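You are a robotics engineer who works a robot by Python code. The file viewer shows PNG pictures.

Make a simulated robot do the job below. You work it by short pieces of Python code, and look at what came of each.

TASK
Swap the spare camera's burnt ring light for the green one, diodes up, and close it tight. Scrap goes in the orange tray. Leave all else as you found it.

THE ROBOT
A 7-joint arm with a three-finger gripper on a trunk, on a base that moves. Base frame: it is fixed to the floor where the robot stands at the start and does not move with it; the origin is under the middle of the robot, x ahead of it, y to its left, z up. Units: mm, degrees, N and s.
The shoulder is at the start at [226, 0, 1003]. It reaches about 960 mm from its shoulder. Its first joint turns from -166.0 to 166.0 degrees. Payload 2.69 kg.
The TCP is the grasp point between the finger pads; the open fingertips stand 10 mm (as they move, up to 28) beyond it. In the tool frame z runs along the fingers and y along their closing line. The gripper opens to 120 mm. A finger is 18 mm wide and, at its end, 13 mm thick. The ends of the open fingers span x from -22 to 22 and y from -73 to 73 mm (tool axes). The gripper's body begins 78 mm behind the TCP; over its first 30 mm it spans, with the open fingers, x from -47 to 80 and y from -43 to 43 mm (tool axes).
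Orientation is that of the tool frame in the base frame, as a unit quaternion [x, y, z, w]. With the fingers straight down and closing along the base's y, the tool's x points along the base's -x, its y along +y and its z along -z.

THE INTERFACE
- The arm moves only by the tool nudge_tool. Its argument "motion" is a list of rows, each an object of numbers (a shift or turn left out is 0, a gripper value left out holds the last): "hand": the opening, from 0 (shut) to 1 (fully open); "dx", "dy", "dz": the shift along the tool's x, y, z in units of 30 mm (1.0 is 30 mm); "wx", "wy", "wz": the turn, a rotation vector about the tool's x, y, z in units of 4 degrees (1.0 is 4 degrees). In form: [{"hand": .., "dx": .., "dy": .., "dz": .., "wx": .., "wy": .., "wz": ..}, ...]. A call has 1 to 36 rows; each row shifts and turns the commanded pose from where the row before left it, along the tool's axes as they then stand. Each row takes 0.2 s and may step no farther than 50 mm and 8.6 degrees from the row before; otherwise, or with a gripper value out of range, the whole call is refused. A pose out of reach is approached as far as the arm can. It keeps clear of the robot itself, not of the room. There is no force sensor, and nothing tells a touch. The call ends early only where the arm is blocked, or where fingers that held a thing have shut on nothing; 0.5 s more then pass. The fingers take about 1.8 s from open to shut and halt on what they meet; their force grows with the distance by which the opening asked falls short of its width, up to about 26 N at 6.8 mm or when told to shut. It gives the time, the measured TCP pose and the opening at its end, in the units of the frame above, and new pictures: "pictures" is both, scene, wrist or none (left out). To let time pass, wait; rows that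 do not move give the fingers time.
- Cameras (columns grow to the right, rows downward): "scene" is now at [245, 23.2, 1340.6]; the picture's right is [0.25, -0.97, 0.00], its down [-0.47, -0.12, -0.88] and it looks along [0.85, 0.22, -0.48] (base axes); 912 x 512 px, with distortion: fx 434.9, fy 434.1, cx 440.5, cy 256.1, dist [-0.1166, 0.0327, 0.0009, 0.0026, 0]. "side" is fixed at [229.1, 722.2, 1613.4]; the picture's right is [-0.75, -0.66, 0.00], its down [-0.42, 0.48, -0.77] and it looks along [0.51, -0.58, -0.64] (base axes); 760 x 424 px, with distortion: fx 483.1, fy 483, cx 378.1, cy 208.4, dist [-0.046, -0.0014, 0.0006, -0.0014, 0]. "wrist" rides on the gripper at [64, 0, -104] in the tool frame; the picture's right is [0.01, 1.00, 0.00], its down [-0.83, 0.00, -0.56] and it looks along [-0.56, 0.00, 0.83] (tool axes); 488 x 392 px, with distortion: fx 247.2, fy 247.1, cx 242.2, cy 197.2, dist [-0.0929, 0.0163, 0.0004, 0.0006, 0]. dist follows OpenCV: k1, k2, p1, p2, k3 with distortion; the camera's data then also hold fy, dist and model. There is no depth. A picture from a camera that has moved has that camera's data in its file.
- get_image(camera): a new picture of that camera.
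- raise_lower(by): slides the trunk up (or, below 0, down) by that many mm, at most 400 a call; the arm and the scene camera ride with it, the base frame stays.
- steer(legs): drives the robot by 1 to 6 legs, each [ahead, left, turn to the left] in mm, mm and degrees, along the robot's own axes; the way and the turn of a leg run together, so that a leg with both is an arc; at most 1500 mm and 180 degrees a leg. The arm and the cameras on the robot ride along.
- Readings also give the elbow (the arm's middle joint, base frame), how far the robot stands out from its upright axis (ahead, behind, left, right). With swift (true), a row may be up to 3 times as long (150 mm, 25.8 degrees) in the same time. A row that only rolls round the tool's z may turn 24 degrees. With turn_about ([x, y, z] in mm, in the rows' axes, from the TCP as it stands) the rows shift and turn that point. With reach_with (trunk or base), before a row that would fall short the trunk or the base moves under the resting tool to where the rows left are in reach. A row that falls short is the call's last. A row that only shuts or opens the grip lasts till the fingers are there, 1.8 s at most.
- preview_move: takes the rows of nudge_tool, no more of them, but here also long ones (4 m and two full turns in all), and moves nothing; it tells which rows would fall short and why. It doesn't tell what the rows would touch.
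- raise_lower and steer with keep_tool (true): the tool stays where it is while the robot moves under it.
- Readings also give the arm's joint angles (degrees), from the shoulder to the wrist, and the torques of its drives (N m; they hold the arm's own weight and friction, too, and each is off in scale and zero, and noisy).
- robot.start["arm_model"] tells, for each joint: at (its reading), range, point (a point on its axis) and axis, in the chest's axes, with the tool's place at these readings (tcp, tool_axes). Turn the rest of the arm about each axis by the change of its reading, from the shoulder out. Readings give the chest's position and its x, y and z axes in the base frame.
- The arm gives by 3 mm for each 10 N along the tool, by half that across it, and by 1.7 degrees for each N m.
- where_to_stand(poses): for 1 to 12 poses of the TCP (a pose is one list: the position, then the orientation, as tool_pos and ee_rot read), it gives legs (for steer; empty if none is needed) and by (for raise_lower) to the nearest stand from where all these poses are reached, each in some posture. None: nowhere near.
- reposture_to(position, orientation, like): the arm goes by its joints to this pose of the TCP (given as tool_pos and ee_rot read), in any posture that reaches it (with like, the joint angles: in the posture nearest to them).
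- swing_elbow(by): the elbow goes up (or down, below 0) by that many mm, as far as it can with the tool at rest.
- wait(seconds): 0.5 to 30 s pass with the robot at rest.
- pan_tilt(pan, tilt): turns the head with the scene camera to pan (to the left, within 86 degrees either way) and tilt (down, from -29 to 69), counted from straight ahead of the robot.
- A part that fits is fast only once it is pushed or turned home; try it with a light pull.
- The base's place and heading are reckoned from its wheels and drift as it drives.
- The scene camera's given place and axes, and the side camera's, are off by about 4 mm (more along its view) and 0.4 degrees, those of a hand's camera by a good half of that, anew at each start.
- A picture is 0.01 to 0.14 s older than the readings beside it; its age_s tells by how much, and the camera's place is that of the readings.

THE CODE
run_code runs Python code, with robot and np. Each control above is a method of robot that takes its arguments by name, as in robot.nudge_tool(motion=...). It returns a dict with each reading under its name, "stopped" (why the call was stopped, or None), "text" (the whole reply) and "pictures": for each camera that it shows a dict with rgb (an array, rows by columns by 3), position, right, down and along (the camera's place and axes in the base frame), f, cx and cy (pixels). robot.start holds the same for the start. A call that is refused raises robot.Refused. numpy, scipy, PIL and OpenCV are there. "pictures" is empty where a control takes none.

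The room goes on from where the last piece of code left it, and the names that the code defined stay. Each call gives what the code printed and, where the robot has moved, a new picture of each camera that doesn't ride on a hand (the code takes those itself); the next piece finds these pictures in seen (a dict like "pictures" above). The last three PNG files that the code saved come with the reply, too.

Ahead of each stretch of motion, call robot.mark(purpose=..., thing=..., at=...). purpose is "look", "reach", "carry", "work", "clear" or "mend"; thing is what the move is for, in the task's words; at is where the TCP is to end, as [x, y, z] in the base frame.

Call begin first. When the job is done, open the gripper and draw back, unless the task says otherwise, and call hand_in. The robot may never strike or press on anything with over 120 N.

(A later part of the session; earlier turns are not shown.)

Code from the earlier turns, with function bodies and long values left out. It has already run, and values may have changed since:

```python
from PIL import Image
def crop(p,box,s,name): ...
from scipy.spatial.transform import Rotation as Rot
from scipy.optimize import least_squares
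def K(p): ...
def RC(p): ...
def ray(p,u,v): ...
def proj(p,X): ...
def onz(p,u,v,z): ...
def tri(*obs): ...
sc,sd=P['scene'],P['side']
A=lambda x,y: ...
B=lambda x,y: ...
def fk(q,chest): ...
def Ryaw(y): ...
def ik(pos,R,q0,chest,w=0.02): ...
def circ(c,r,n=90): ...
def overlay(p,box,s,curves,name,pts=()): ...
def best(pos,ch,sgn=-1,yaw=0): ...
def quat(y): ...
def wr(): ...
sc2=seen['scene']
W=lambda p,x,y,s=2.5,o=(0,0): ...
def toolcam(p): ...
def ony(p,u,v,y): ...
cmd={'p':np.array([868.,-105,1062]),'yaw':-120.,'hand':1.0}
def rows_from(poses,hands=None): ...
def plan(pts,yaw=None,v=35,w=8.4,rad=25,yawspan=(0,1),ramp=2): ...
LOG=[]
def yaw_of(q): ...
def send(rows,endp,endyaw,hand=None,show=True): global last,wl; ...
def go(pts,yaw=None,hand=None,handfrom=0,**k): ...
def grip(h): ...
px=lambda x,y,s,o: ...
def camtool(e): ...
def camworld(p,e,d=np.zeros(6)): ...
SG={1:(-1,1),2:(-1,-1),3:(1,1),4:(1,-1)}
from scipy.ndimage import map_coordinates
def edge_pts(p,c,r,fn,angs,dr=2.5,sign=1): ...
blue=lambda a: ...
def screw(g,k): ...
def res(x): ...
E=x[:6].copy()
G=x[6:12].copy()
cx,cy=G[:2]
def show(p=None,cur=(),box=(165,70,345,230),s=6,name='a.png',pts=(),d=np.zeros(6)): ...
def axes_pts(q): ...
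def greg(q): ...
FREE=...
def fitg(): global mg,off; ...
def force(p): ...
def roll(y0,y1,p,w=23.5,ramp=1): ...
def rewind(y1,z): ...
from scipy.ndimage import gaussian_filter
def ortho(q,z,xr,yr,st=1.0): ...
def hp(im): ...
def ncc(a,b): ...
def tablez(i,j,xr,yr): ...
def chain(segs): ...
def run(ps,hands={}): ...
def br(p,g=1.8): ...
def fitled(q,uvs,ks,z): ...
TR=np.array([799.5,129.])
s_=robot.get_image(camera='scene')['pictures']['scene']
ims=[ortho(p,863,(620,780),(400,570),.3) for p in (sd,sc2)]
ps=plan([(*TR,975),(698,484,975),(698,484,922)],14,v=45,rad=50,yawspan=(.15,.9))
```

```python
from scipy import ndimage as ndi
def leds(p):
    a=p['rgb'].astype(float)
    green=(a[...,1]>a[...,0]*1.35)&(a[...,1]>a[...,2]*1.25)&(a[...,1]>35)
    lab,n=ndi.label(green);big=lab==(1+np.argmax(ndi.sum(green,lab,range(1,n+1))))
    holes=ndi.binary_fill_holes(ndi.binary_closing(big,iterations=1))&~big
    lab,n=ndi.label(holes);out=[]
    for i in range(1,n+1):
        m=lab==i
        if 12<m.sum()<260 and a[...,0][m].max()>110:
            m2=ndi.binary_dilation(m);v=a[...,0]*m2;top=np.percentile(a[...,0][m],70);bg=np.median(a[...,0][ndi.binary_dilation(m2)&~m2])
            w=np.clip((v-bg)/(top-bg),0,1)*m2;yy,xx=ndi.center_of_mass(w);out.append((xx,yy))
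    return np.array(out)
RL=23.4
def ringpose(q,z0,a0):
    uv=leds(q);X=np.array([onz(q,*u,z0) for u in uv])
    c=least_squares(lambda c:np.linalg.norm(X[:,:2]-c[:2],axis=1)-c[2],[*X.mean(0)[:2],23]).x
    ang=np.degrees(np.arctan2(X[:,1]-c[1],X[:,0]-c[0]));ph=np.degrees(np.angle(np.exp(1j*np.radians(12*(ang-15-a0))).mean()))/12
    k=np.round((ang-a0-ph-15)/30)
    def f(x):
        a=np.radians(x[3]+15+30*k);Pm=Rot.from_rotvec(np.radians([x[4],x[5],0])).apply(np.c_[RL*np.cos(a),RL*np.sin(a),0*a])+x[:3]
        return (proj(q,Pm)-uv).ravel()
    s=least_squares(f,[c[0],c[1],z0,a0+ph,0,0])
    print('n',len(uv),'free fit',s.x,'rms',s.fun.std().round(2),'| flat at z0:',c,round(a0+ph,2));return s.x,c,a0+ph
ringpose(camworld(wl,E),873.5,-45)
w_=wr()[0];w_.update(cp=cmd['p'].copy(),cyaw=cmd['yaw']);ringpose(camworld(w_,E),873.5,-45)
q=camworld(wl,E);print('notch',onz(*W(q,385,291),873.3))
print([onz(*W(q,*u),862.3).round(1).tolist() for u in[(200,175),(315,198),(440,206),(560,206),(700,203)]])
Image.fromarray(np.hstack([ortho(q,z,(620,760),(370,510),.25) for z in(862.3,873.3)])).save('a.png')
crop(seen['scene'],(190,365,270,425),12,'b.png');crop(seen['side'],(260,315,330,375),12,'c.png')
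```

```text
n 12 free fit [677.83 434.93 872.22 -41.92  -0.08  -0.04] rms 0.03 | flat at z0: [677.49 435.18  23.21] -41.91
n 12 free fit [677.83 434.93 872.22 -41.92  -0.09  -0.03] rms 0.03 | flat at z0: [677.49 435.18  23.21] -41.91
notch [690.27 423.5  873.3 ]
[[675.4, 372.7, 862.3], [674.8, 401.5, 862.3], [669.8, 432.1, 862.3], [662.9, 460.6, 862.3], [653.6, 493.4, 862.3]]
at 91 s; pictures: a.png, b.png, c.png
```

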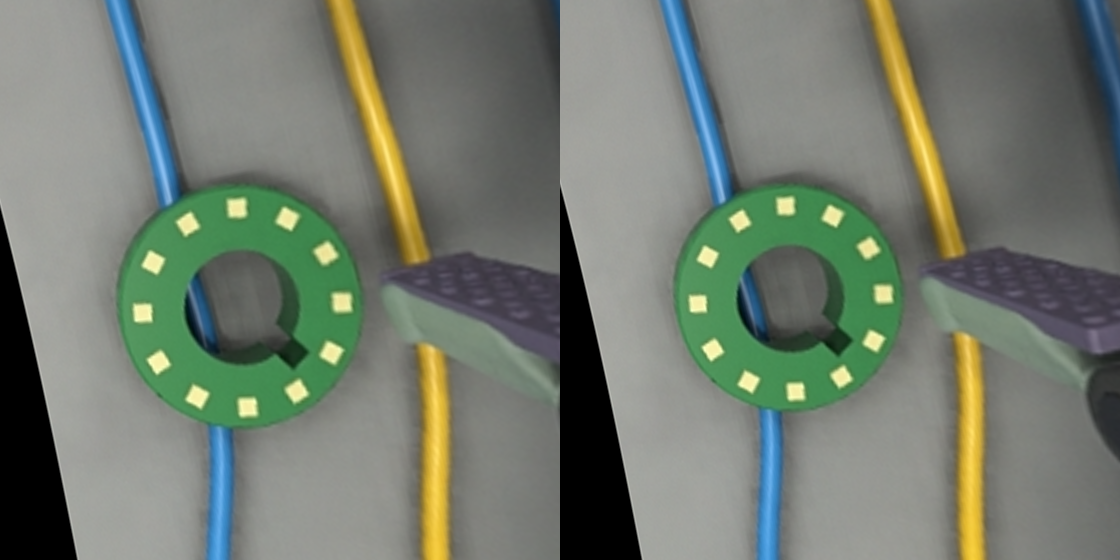

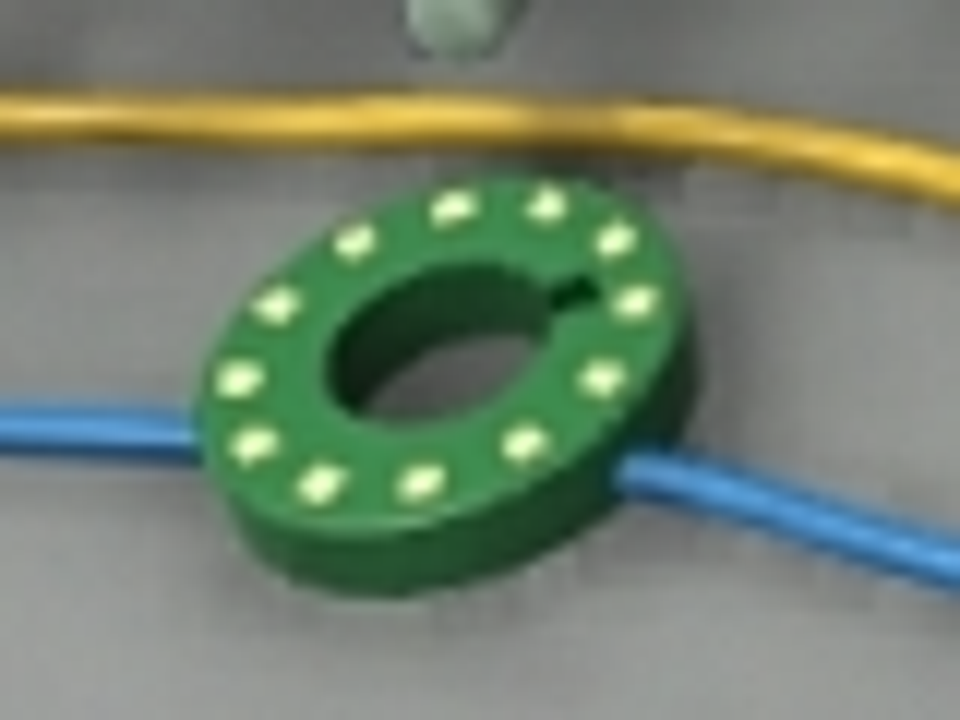

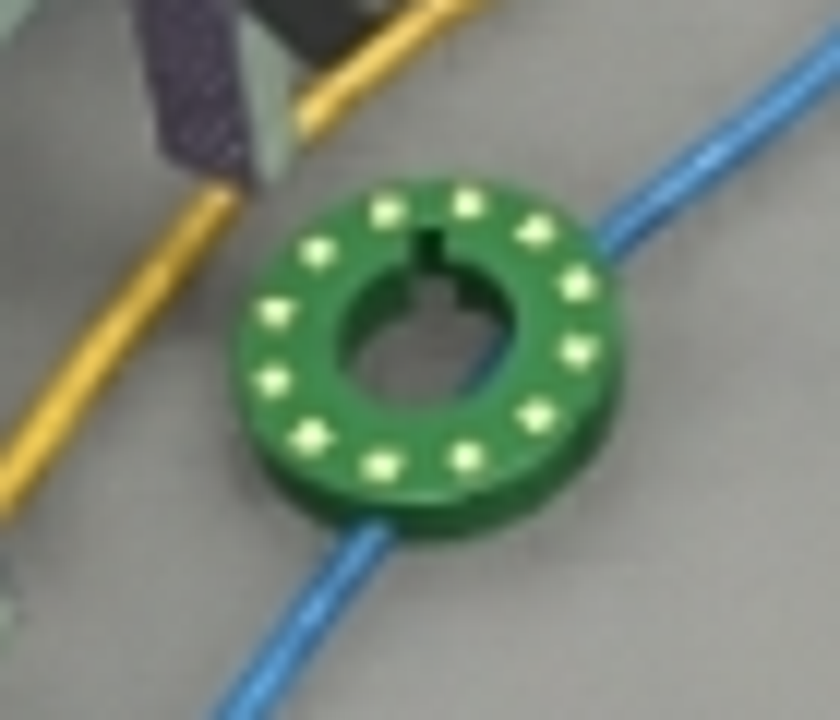

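```python
RL=23.5
q=camworld(wl,E);gp=ringpose(q,872,-42)[0]
o=ortho(q,862.4,(620,760),(370,510),.25).astype(float)
xs=620+np.arange(o.shape[1])*.25;ys=(370+np.arange(o.shape[0])*.25)[::-1]
mb=(o[...,2]>o[...,0]*1.4)&(o[...,2]>o[...,1]*1.15);my=(o[...,0]>o[...,2]*1.7)&(o[...,0]>o[...,1])&(xs[None]>705)
H=[]
for m in(mb,my):
    pts=np.array([(xs[m[i]].mean(),ys[i],m[i].sum()*.25) for i in range(len(ys)) if m[i].sum()>20]);print('width',np.median(pts[:,2]))
    pf=np.polyfit(pts[:,1]-440,pts[:,0],4);yy=np.arange(375,505,.5);H.append(np.c_[np.polyval(pf,yy-440),yy])
def clear(yaw,op=63):
    R=Ryaw(yaw)[:2,:2];out=[]
    for h in H:
        t=(h-gp[:2])@R;d=[]
        for hw,y0,y1 in((22,28,op/2+13),(9,-op/2-13,-28)):
            d.append(np.hypot(np.maximum(abs(t[:,0])-hw,0),np.maximum(np.maximum(y0-t[:,1],t[:,1]-y1),0)).min()-3)
        out.append(round(min(d),1))
    return out
for y in range(60,135,4): print(y,clear(y))
```

```text
n 12 free fit [678.   434.8  871.57 -41.92  -0.08  -0.04] rms 0.03 | flat at z0: [677.89 434.88  23.44] -41.91
width 6.5
width 7.75
60 [np.float64(-3.0), np.float64(3.7)]
64 [np.float64(-3.0), np.float64(2.5)]
68 [np.float64(-3.0), np.float64(1.4)]
72 [np.float64(-1.1), np.float64(0.5)]
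76 [np.float64(1.4), np.float64(-0.2)]
80 [np.float64(3.7), np.float64(-0.8)]
84 [np.float64(6.1), np.float64(-1.2)]
88 [np.float64(8.3), np.float64(-1.4)]
92 [np.float64(10.5), np.float64(-1.5)]
96 [np.float64(12.6), np.float64(-1.4)]
100 [np.float64(14.6), np.float64(-1.1)]
104 [np.float64(16.1), np.float64(-0.9)]
108 [np.float64(14.0), np.float64(-1.3)]
112 [np.float64(11.8), np.float64(-1.5)]
116 [np.float64(9.5), np.float64(-1.5)]
120 [np.float64(7.2), np.float64(-1.3)]
124 [np.float64(4.8), np.float64(-1.0)]
128 [np.float64(2.4), np.float64(-0.5)]
132 [np.float64(-0.1), np.float64(0.2)]
at 91 s; pictures: none, as the robot has not moved
```

```python
robot.mark(purpose='reach',thing="the green ring light",at=[678,434.8,890])
ps=plan([(677.7,434.9,920),(677.7,434.9,908)],75,rad=10,yawspan=(0,.95),ramp=1)
t=robot.preview_move(motion=rows_from(ps))['text'];print(len(ps),t)
if 'every row' in t:
    run(ps,{1:0.53});wg1=wl
    gp1=ringpose(camworld(wl,E),871.6,-42)[0]
    show(cur=[circ((*cmd['p'][:2],871.3),28.5)],box=(140,50,360,240),s=5)
```

```text
9 every row is in reach
#35 t 93.5 cmd [677.7 434.9 908. ] 75.0 | read [678.2, 436.7, 908.7] 75.0 [-0.609, 0.793, 0.001, 0.0] open 63.7 
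   q [-6.8, 105.0, -85.3, 85.4, -75.4, 95.6, -161.6] tq [0.04, 19.6, 7.7, -2.39, -0.05, -0.2, 0.06] chest [223.8, 0.9, 1002.1] camtcp [679.49 436.2  906.78]
n 12 free fit [677.4  434.17 872.93 -42.11  -0.1   -0.  ] rms 0.04 | flat at z0: [677.52 434.75  23.72] -42.11
at 93 s; pictures: scene, side, a.png
```

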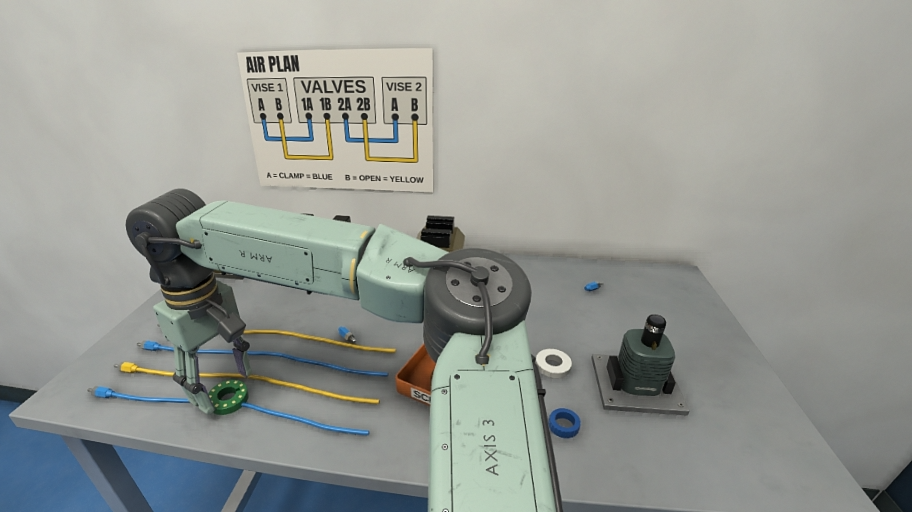

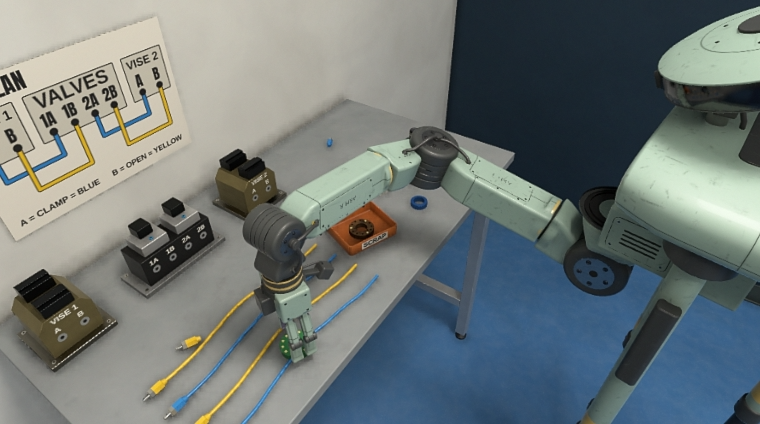

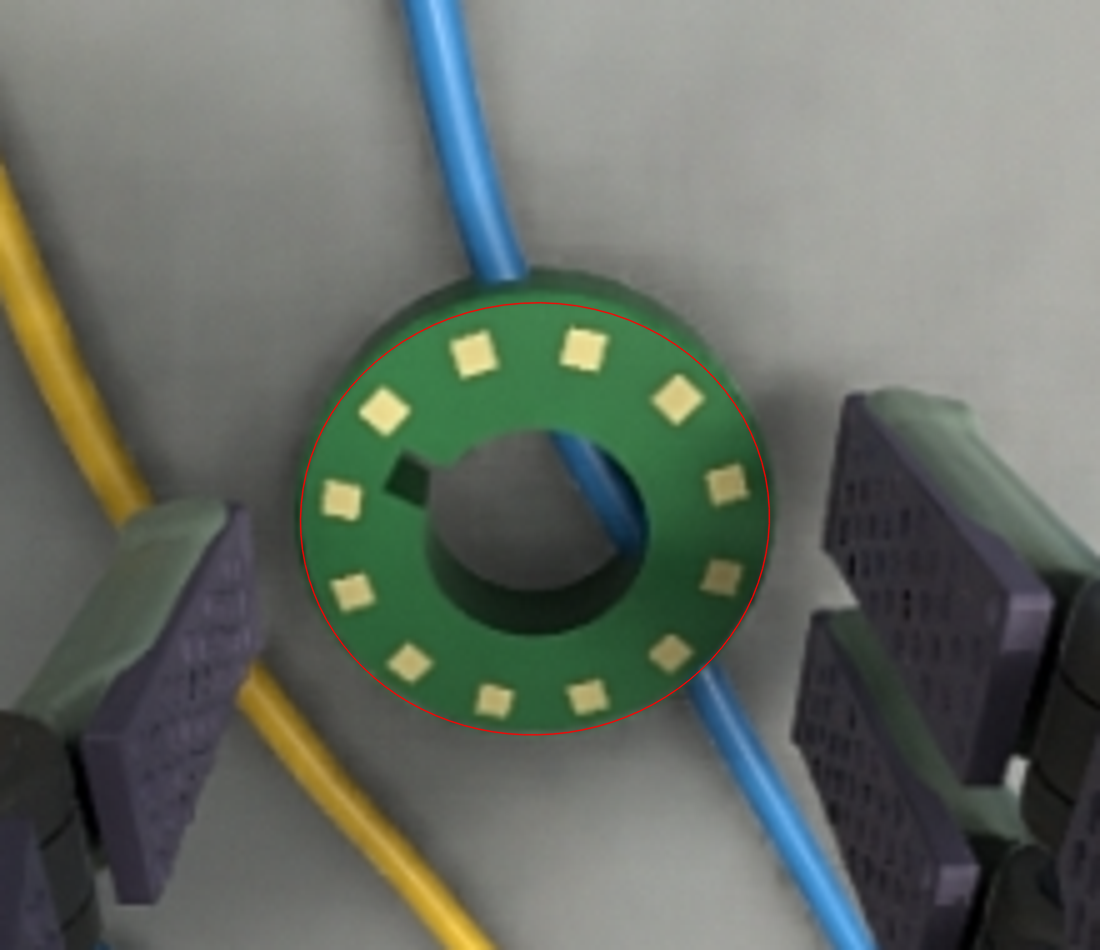

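```python
go([(677.3,434.3,890.4)],v=8,ramp=1);print(force(wl))
gp2=ringpose(camworld(wl,E),872,-42)[0]
show(cur=[circ((*cmd['p'][:2],872),28.5)],box=(140,50,360,240),s=5)
if np.linalg.norm(gp2[:2]-cmd['p'][:2])<1.5:
    grip(0.41);print(force(wl));gp3=ringpose(camworld(wl,E),872,-42)[0]
    show(cur=[circ((*cmd['p'][:2],872),28.5)],box=(140,50,360,240),s=5,name='b.png')
```

```text
#36 t 94.6 cmd [677.3 434.3 890.4] 75.0 | read [677.9, 434.3, 889.6] 75.0 [-0.609, 0.793, 0.001, 0.0] open 63.7 
   q [-6.4, 103.7, -86.3, 86.6, -76.5, 94.3, -161.0] tq [-0.48, 19.5, 8.17, -2.59, -0.07, -0.13, 0.0] chest [223.8, 0.9, 1002.1] camtcp [678.39 433.4  889.28]
(array([-0.1,  0.3,  0.1]), np.float64(-0.04))
n 12 free fit [677.73 434.63 872.87 -42.01   0.04  -0.02] rms 0.04 | flat at z0: [677.83 435.09  23.68] -42.01
#37 t 95.8 cmd [677.3 434.3 890.4] 75.0 | read [678.0, 434.4, 889.6] 75.0 [-0.609, 0.793, 0.001, 0.0] open 56.5 
   q [-6.4, 103.7, -86.4, 86.6, -76.5, 94.3, -161.0] tq [-0.24, 19.9, 8.06, -2.43, 0.01, -0.05, 0.02] chest [223.8, 0.9, 1002.1] camtcp [678.39 433.5  889.28]
(array([-0.3, -0.1,  0.3]), np.float64(-0.02))
n 10 free fit [676.74 434.73 872.94 -41.77   0.2    0.06] rms 0.05 | flat at z0: [676.79 435.24  23.72] -41.8
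at 96 s; pictures: scene, side, a.png, b.png
```

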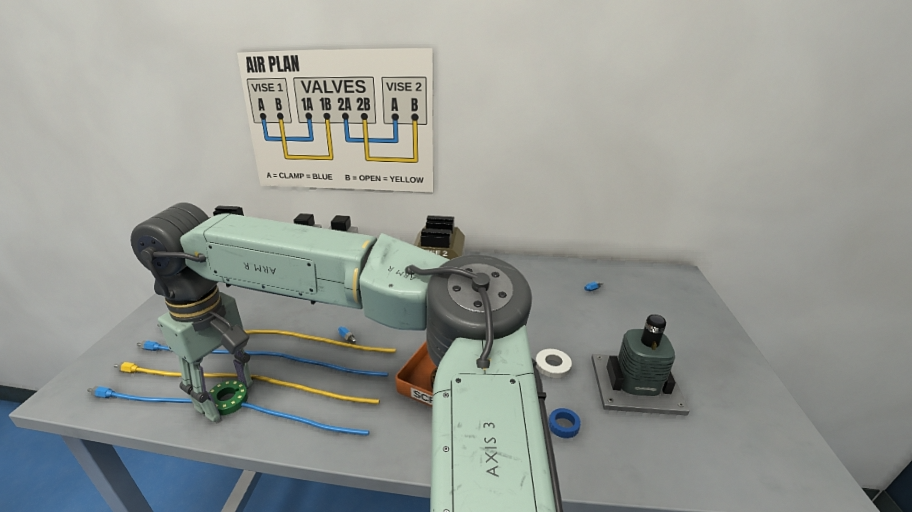

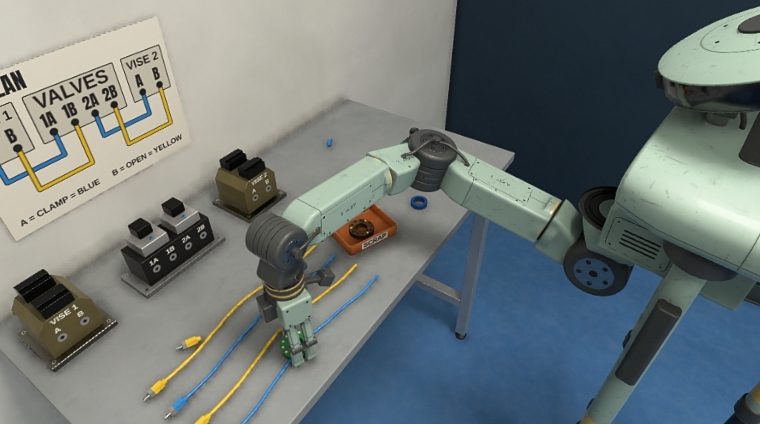

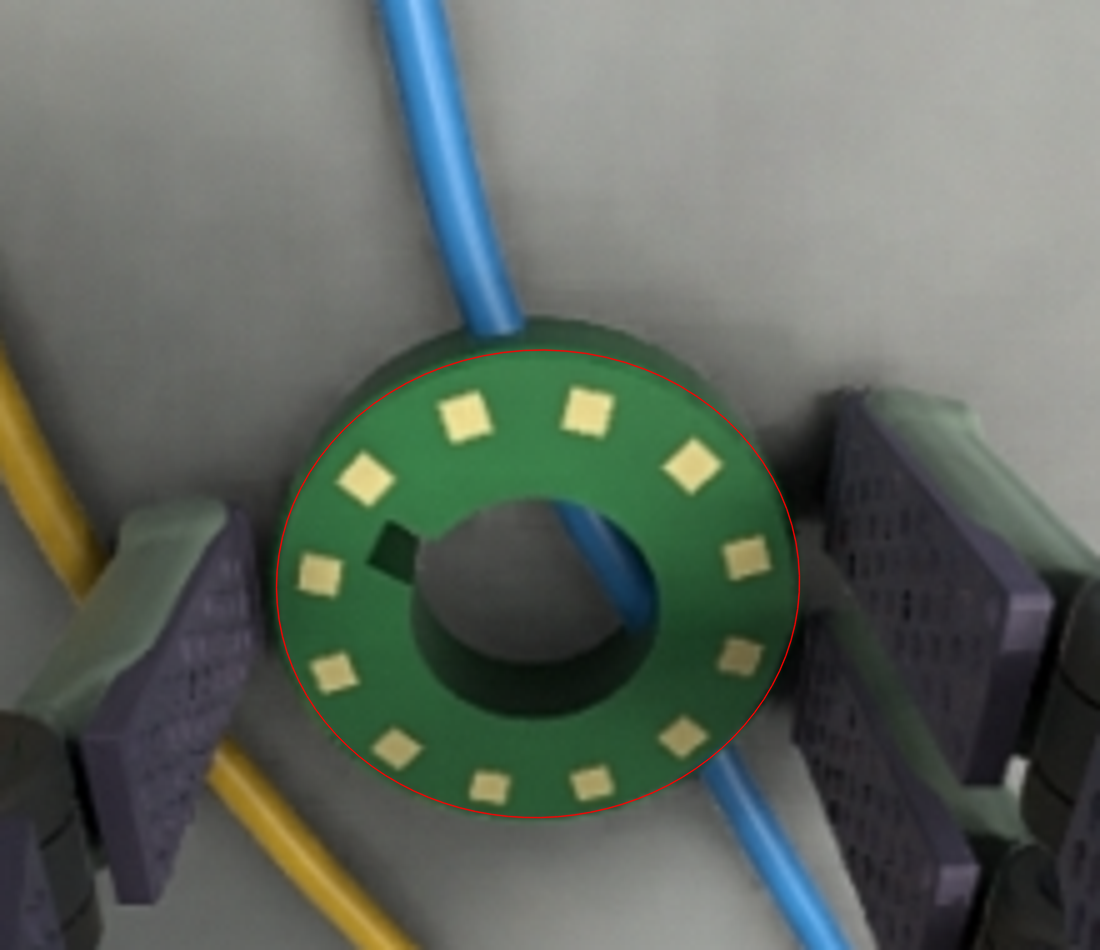

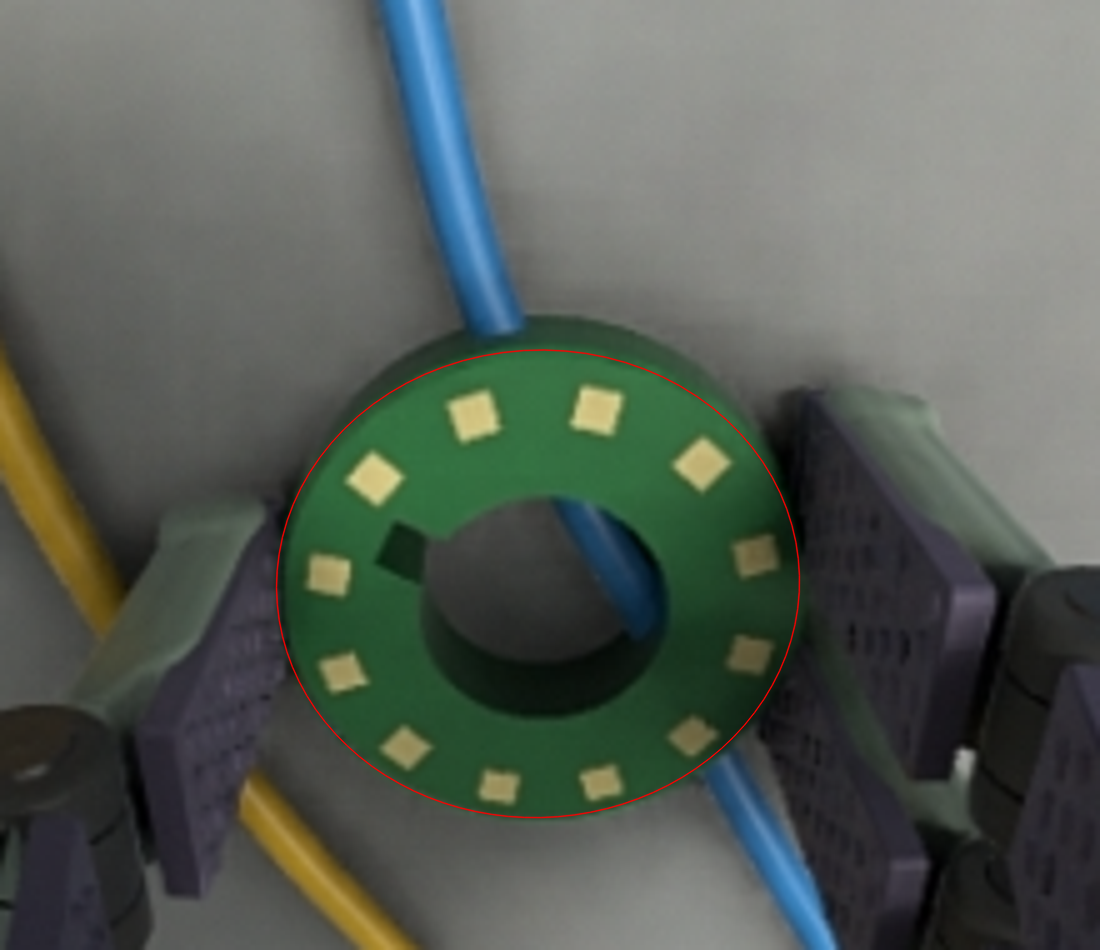

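```python
robot.mark(purpose='carry',thing="the green ring light, onto the spare camera's barrel",at=[867,-145,975])
go([(677.3,434.3,925)],v=12,ramp=1);print(force(wl))
gp4=ringpose(camworld(wl,E),907,-42)[0]
crop(wl,(0,0,488,392),2.5,'a.png')
```

```text
#38 t 97.0 cmd [677.3 434.3 925. ] 75.0 | read [679.3, 434.8, 926.1] 75.0 [-0.609, 0.793, 0.001, 0.0] open 56.5 
   q [-6.9, 106.2, -84.1, 84.3, -74.3, 97.1, -161.9] tq [-0.6, 20.21, 8.12, -3.08, 0.06, -0.01, 0.01] chest [223.8, 0.9, 1002.1] camtcp [678.39 435.   924.28]
(array([-0.4, -0.2,  1.3]), np.float64(-0.03))
n 10 free fit [676.74 434.75 907.5  -41.78   0.21   0.03] rms 0.04 | flat at z0: [676.75 435.03  23.63] -41.8
at 97 s; pictures: scene, side, a.png
```

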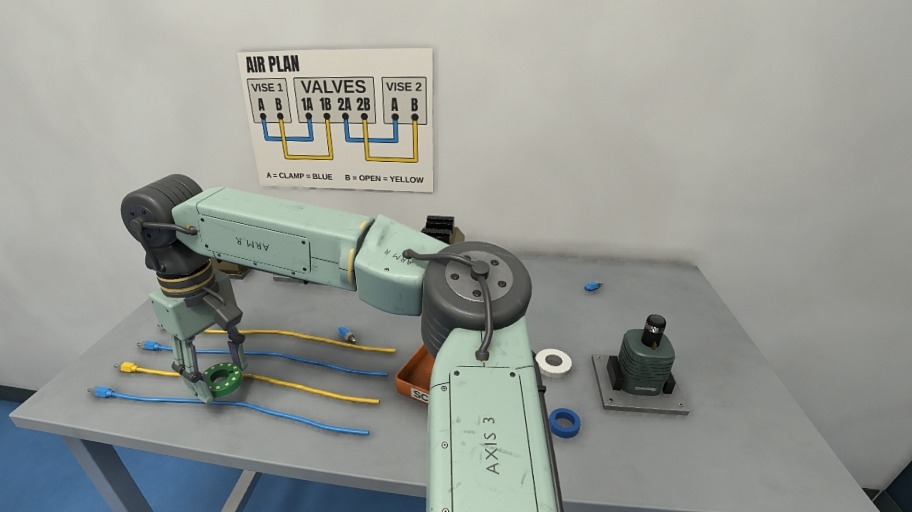

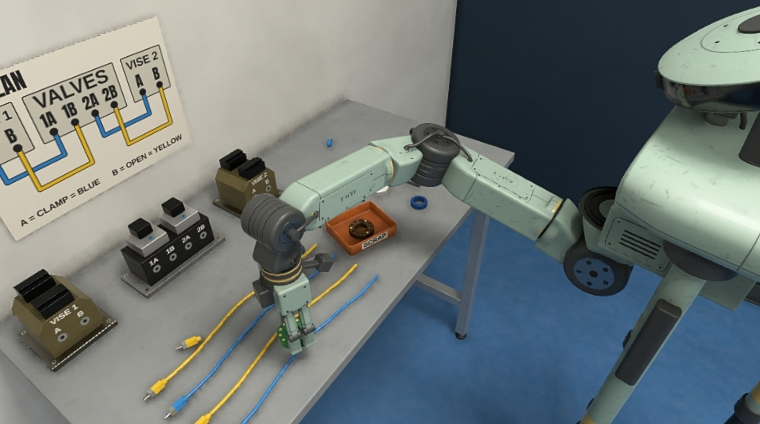

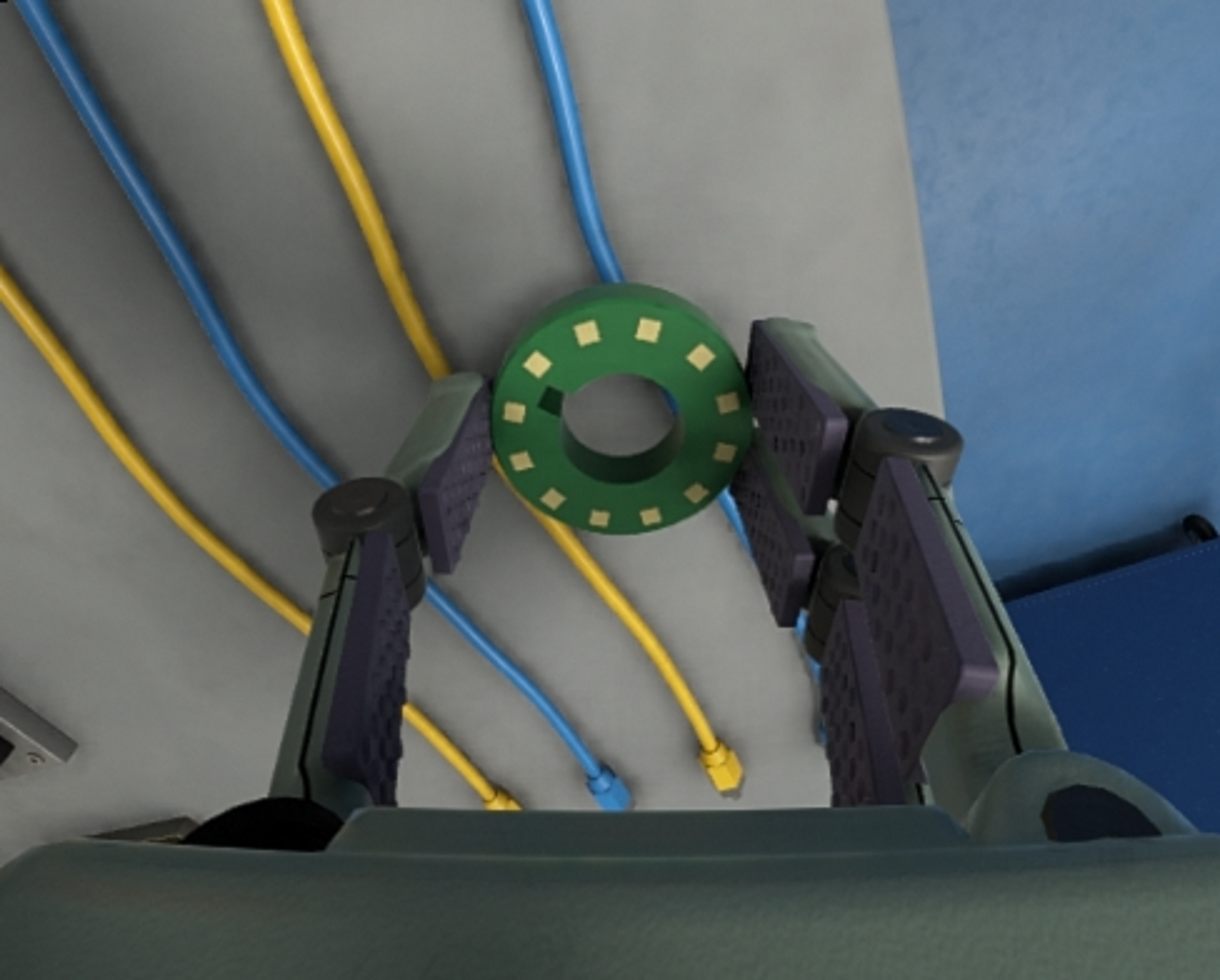

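```python
ps=plan([(690,400,1000),(830,-30,1045),(866.5,-145.3,1045),(866.5,-145.3,1021)],-55.5,v=45,rad=50,yawspan=(0,.93))
t=robot.preview_move(motion=rows_from(ps))['text'];print(len(ps),t)
if 'every row' in t:
    run(ps);print(force(wl));wh=wl
    gp5=ringpose(camworld(wl,E),1003.5,187.7)[0]
    show(br(wl,1.5),cur=[circ((cx,cy,984.8),12.5)],pts=[screw(G,k) for k in SG],box=(140,10,360,230),s=5)
```

```text
19 every row is in reach
#39 t 101.2 cmd [ 866.5 -145.3 1021. ] -55.5 | read [866.4, -144.9, 1019.9] -55.4 [0.465, 0.885, 0.0, -0.002] open 56.5 
   q [56.3, 115.2, -82.3, 74.7, -67.1, 103.4, -101.7] tq [-0.1, 19.93, 7.08, -3.52, -0.03, -0.11, 0.07] chest [224.8, 0.3, 1003.0] camtcp [ 866.34 -146.11 1019.97]
(array([0. , 0.1, 0.7]), np.float64(0.03))
n 12 free fit [ 867.17 -145.15 1003.44  187.77    0.15   -0.05] rms 0.05 | flat at z0: [ 867.15 -145.11   23.48] 187.74
at 101 s; pictures: scene, side, a.png
```

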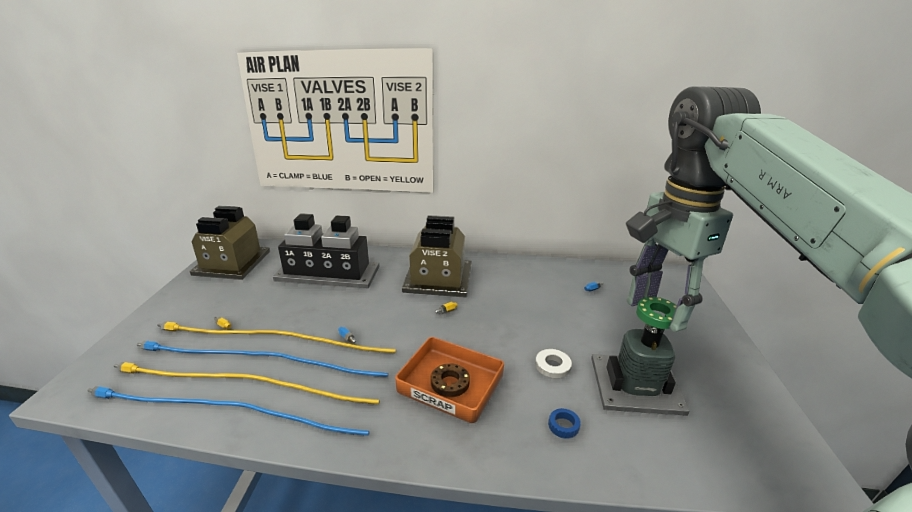

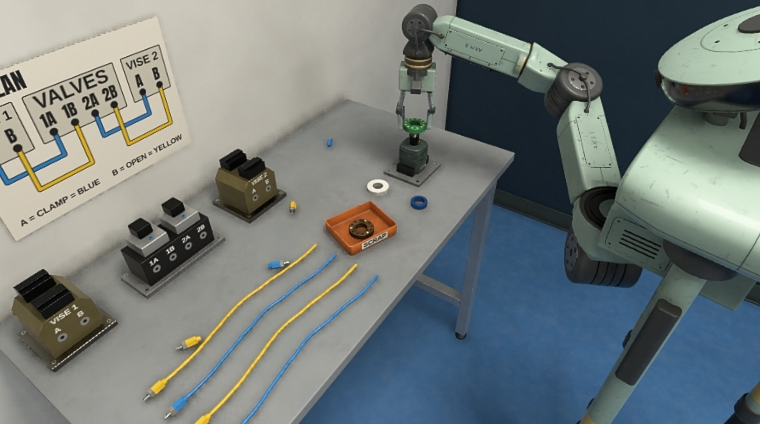

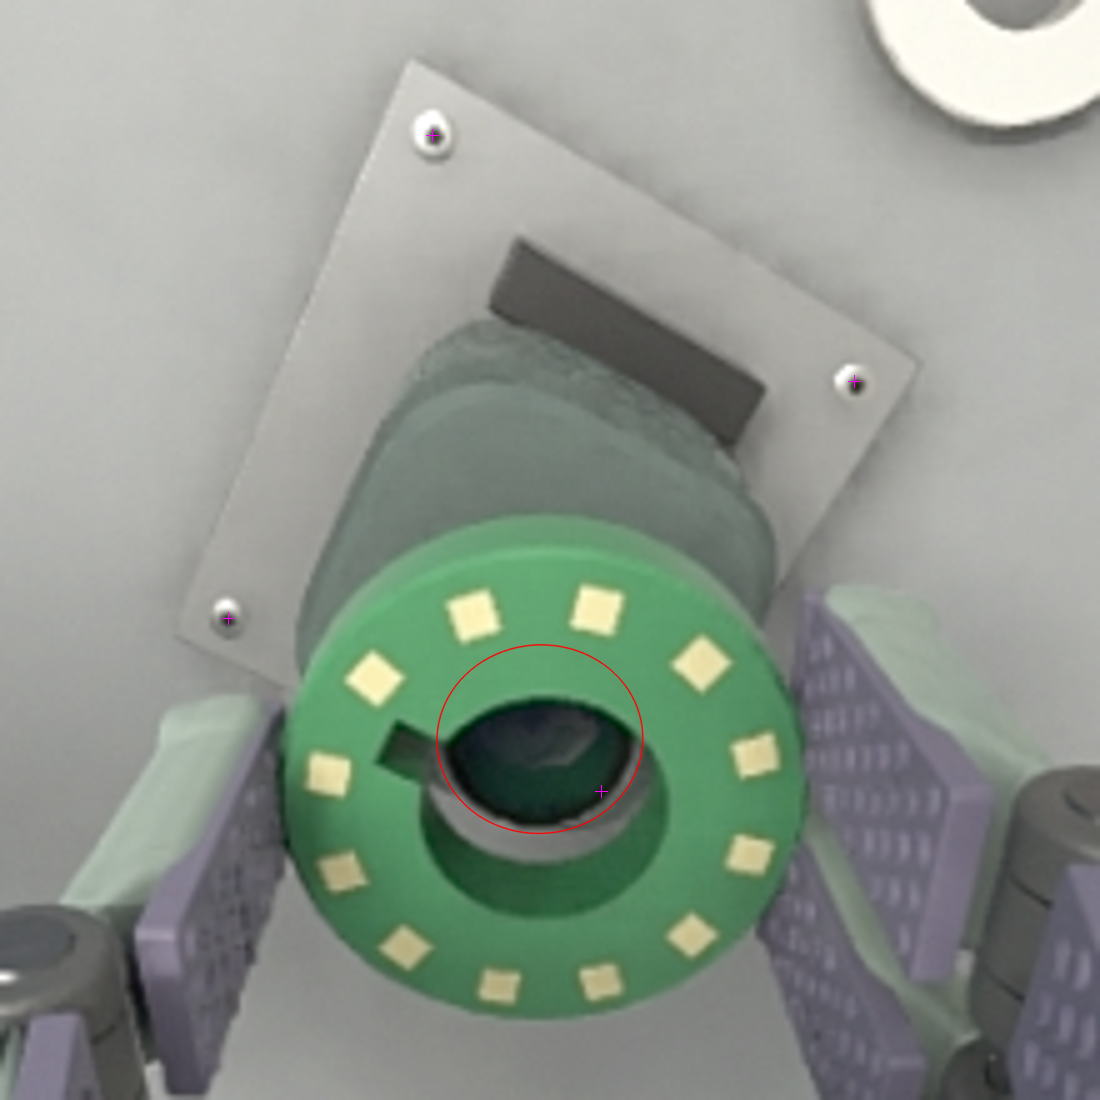

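```python
def find_screws(p):
    q=camworld(p,E);g=p['rgb'].astype(float).mean(2);out={}
    for k in SG:
        u=proj(q,screw(G,k))[0]
        if not(8<u[0]<480 and 8<u[1]<320): continue
        o=np.arange(-3,3.01,.1);X,Y=np.meshgrid(u[0]+o,u[1]+o)
        dog=gaussian_filter(g,2.2)-gaussian_filter(g,1.0)
        v=map_coordinates(dog,[Y,X],order=3);i=np.unravel_index(v.argmax(),v.shape)
        base=map_coordinates(gaussian_filter(g,2.2),[[Y[i]],[X[i]]])[0]
        if v[i]/base>.3 and v[i]>15 and 0<i[0]<60 and 0<i[1]<60: out[k]=np.array([X[i],Y[i]])
    return out
def barrel_edge(p,span=50):
    q=camworld(p,E)
    return edge_pts(q,(cx,cy,984.3),12.2,lambda a:np.sqrt(a.mean(2)),p['cyaw']+np.arange(-span,span+1,10),dr=2.2)
def solve(items,fix=None):
    data=[(p,find_screws(p),barrel_edge(p,sp)) for p,sp in items]
    def f(x):
        rb,zb=x[:2] if fix is None else fix;o=[(x[:2]-[12.2,984.3])*.01]
        for (p,S,b),d in zip(data,x[2:].reshape(-1,6)):
            q=camworld(p,E,d);o+=[d[:3]/.7,d[3:]/.1]
            for k,uv in S.items(): o.append((proj(q,screw(G,k))[0]-uv)/.25)
            o.append([(np.linalg.norm(onz(q,*uv,zb)[:2]-G[:2])-rb)/.3 for uv in b])
        return np.concatenate(o)
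    s=least_squares(f,np.r_[12.2,984.3,np.zeros(6*len(data))],loss='soft_l1')
    for (p,S,b),d in zip(data,s.x[2:].reshape(-1,6)): print(list(S),len(b),'d',d,'read-cmd',np.array(p['tool_pos'])-p['cp'])
    print('barrel',s.x[:2],'cost',round(s.cost,1));return s.x
xx=solve([(LOG[22],80),(LOG[23],80),(LOG[25],50),(LOG[29],50),(LOG[31],50),(wh,50)]);BAR=xx[:2]
show(br(wh,1.5),cur=[circ((cx,cy,BAR[1]),BAR[0])],box=(210,135,290,205),s=12,d=xx[-6:])
```

```text
[3, 4] 17 d [-0.66  0.19 -0.56  0.03  0.1   0.08] read-cmd [-1.   0.5  0.5]
[1, 3, 4] 17 d [-0.22 -0.26 -1.44 -0.03  0.09  0.07] read-cmd [-0.1  0.1 -0.3]
[3] 11 d [-0.65 -0.08 -0.34 -0.02  0.02  0.  ] read-cmd [ 0.5 -0.5  0.4]
[1, 2, 3] 11 d [-0.16  0.08 -0.66  0.03  0.01 -0.04] read-cmd [-0.1 -0.4  0.7]
[1, 2, 3] 11 d [-0.31 -0.12 -0.14  0.05  0.08 -0.04] read-cmd [ 0.9 -0.9  0.5]
[1, 2, 3] 11 d [-0.1   0.37 -1.26 -0.05  0.1   0.15] read-cmd [-0.1  0.4 -1.1]
barrel [ 11.56 982.64] cost 38.1
at 101 s; pictures: a.png
```

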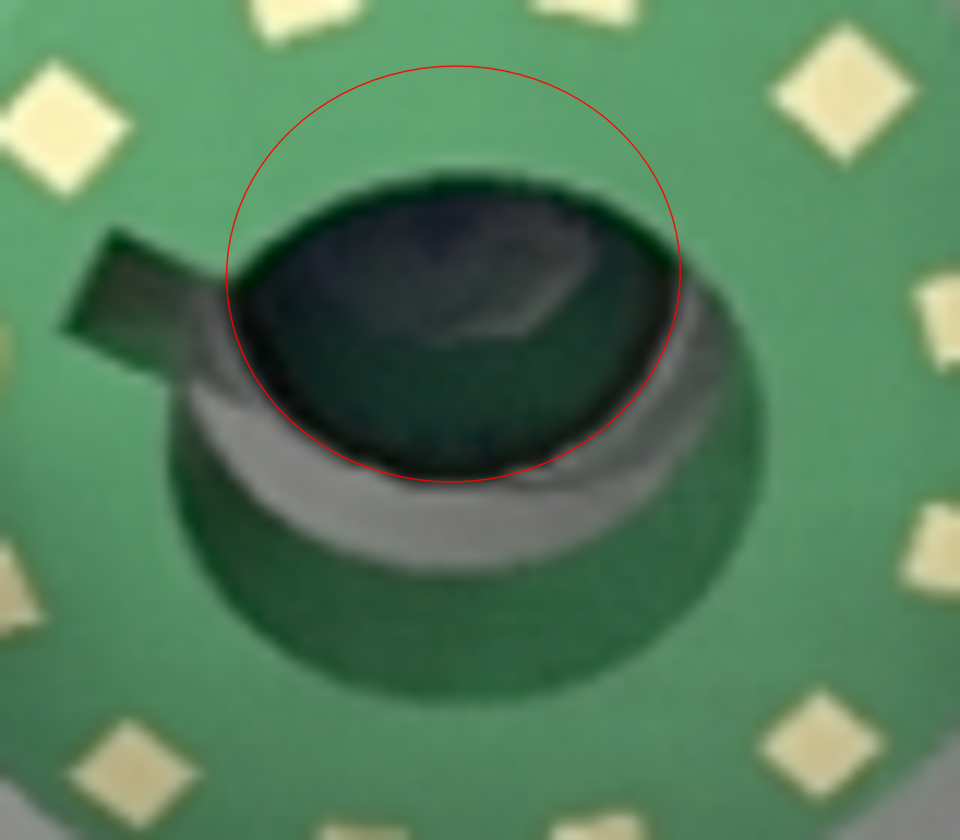

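```python
go([(866.6,-145.5,1015),(866.6,-145.5,993)],v=5,rad=2,ramp=1);F=force(wl);print(F)
ringpose(camworld(wl,E),975.5,187.7)
show(br(wl,1.5),name='a.png')
if F[0][2]>-3:
    go([(866.6,-145.5,982)],v=4,ramp=1);F=force(wl);print(F)
    ringpose(camworld(wl,E),964.5,187.7)
    show(br(wl,1.5),name='b.png')
```

```text
#40 t 102.9 cmd [ 866.6 -145.5  993. ] -55.5 | read [865.9, -145.0, 993.6] -55.4 [0.465, 0.885, 0.0, -0.002] open 56.5 
   q [57.2, 113.2, -83.2, 77.7, -68.4, 101.0, -100.6] tq [-0.77, 19.34, 6.85, -3.65, -0.04, -0.16, -0.03] chest [224.8, 0.3, 1003.0] camtcp [ 866.14 -144.71  993.57]
(array([ 0.4,  0.2, -0.5]), np.float64(-0.07))
n 12 free fit [ 867.25 -145.32  975.52  187.77    0.04   -0.12] rms 0.07 | flat at z0: [ 867.28 -145.34   23.51] 187.73
#41 t 104.3 cmd [ 866.6 -145.5  982. ] -55.5 | read [867.5, -145.8, 982.1] -55.4 [0.465, 0.885, 0.0, -0.002] open 56.5 
   q [57.6, 112.3, -83.8, 78.9, -69.0, 100.0, -100.2] tq [-0.3, 20.45, 7.57, -3.15, 0.0, -0.1, 0.09] chest [224.8, 0.3, 1002.9] camtcp [ 867.14 -145.51  981.87]
(array([-0.1,  0.3,  1. ]), np.float64(0.05))
n 8 free fit [ 867.25 -145.31  964.5   187.83    0.29   -0.12] rms 0.04 | flat at z0: [ 867.26 -145.31   23.5 ] 187.75
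at 104 s; pictures: scene, side, a.png, b.png
```

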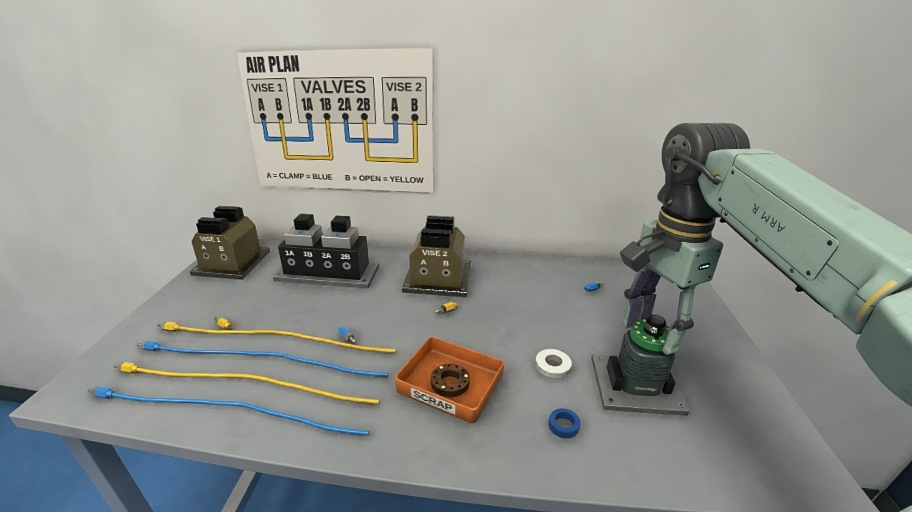

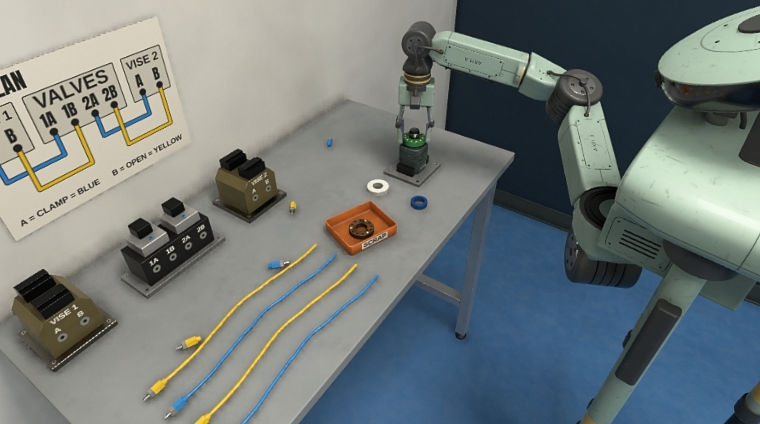

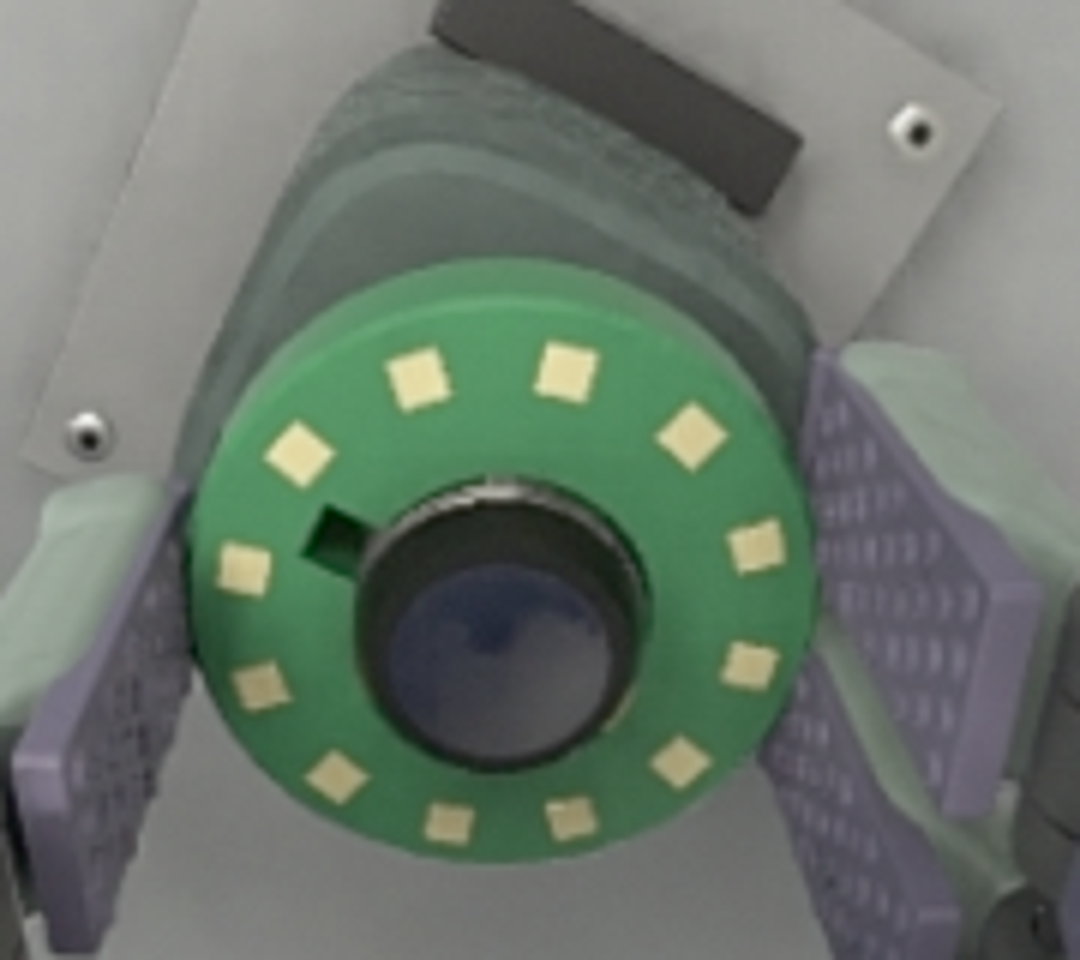

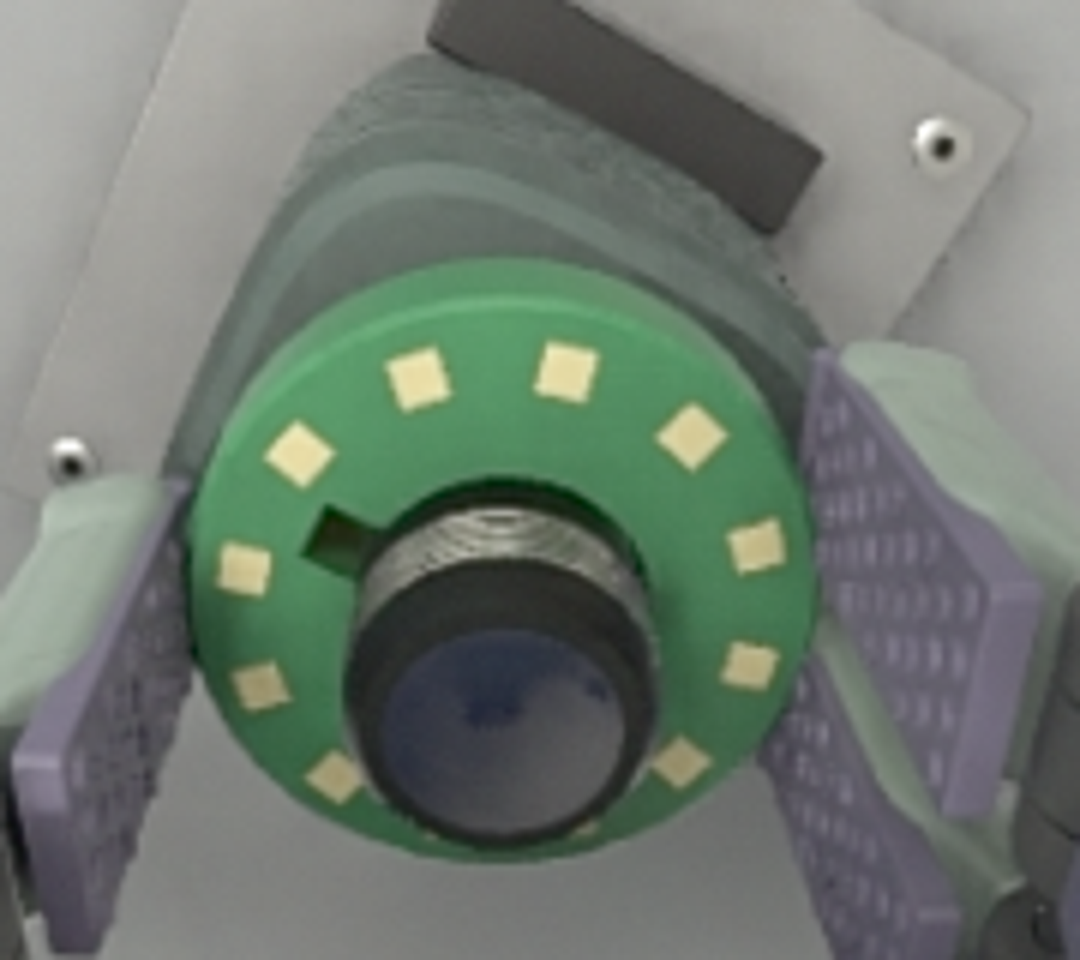

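```python
go([(866.6,-145.5,973.8)],v=3,ramp=1);F=force(wl);print(F);wseat=wl
ringpose(camworld(wl,E),957,187.7)
show(br(wl,1.5),name='a.png')
xx=solve([(LOG[30],50),(wl,50)],fix=BAR)
```

```text
#42 t 105.3 cmd [ 866.6 -145.5  973.8] -55.5 | read [866.5, -145.1, 974.5] -55.4 [0.465, 0.885, 0.0, -0.001] open 56.5 
   q [57.8, 111.8, -84.0, 79.6, -69.3, 99.3, -99.9] tq [0.16, 18.57, 6.85, -2.55, -0.05, -0.05, 0.05] chest [224.7, 0.3, 1003.0] camtcp [ 866.82 -145.41  973.79]
(array([-0.3,  0.2, -2.1]), np.float64(0.01))
n 8 free fit [ 867.23 -145.27  956.31  187.86    0.31   -0.08] rms 0.04 | flat at z0: [ 867.03 -145.01   23.37] 187.79
[1, 2] 11 d [-0.27  0.1  -0.4   0.07 -0.01 -0.02] read-cmd [-0.1 -0.4  0.7]
[1, 2, 3] 11 d [ 0.37  0.53 -0.12 -0.02 -0.02  0.3 ] read-cmd [-0.1  0.4  0.7]
barrel [ 12.2 984.3] cost 5.8
at 105 s; pictures: scene, side, a.png
```

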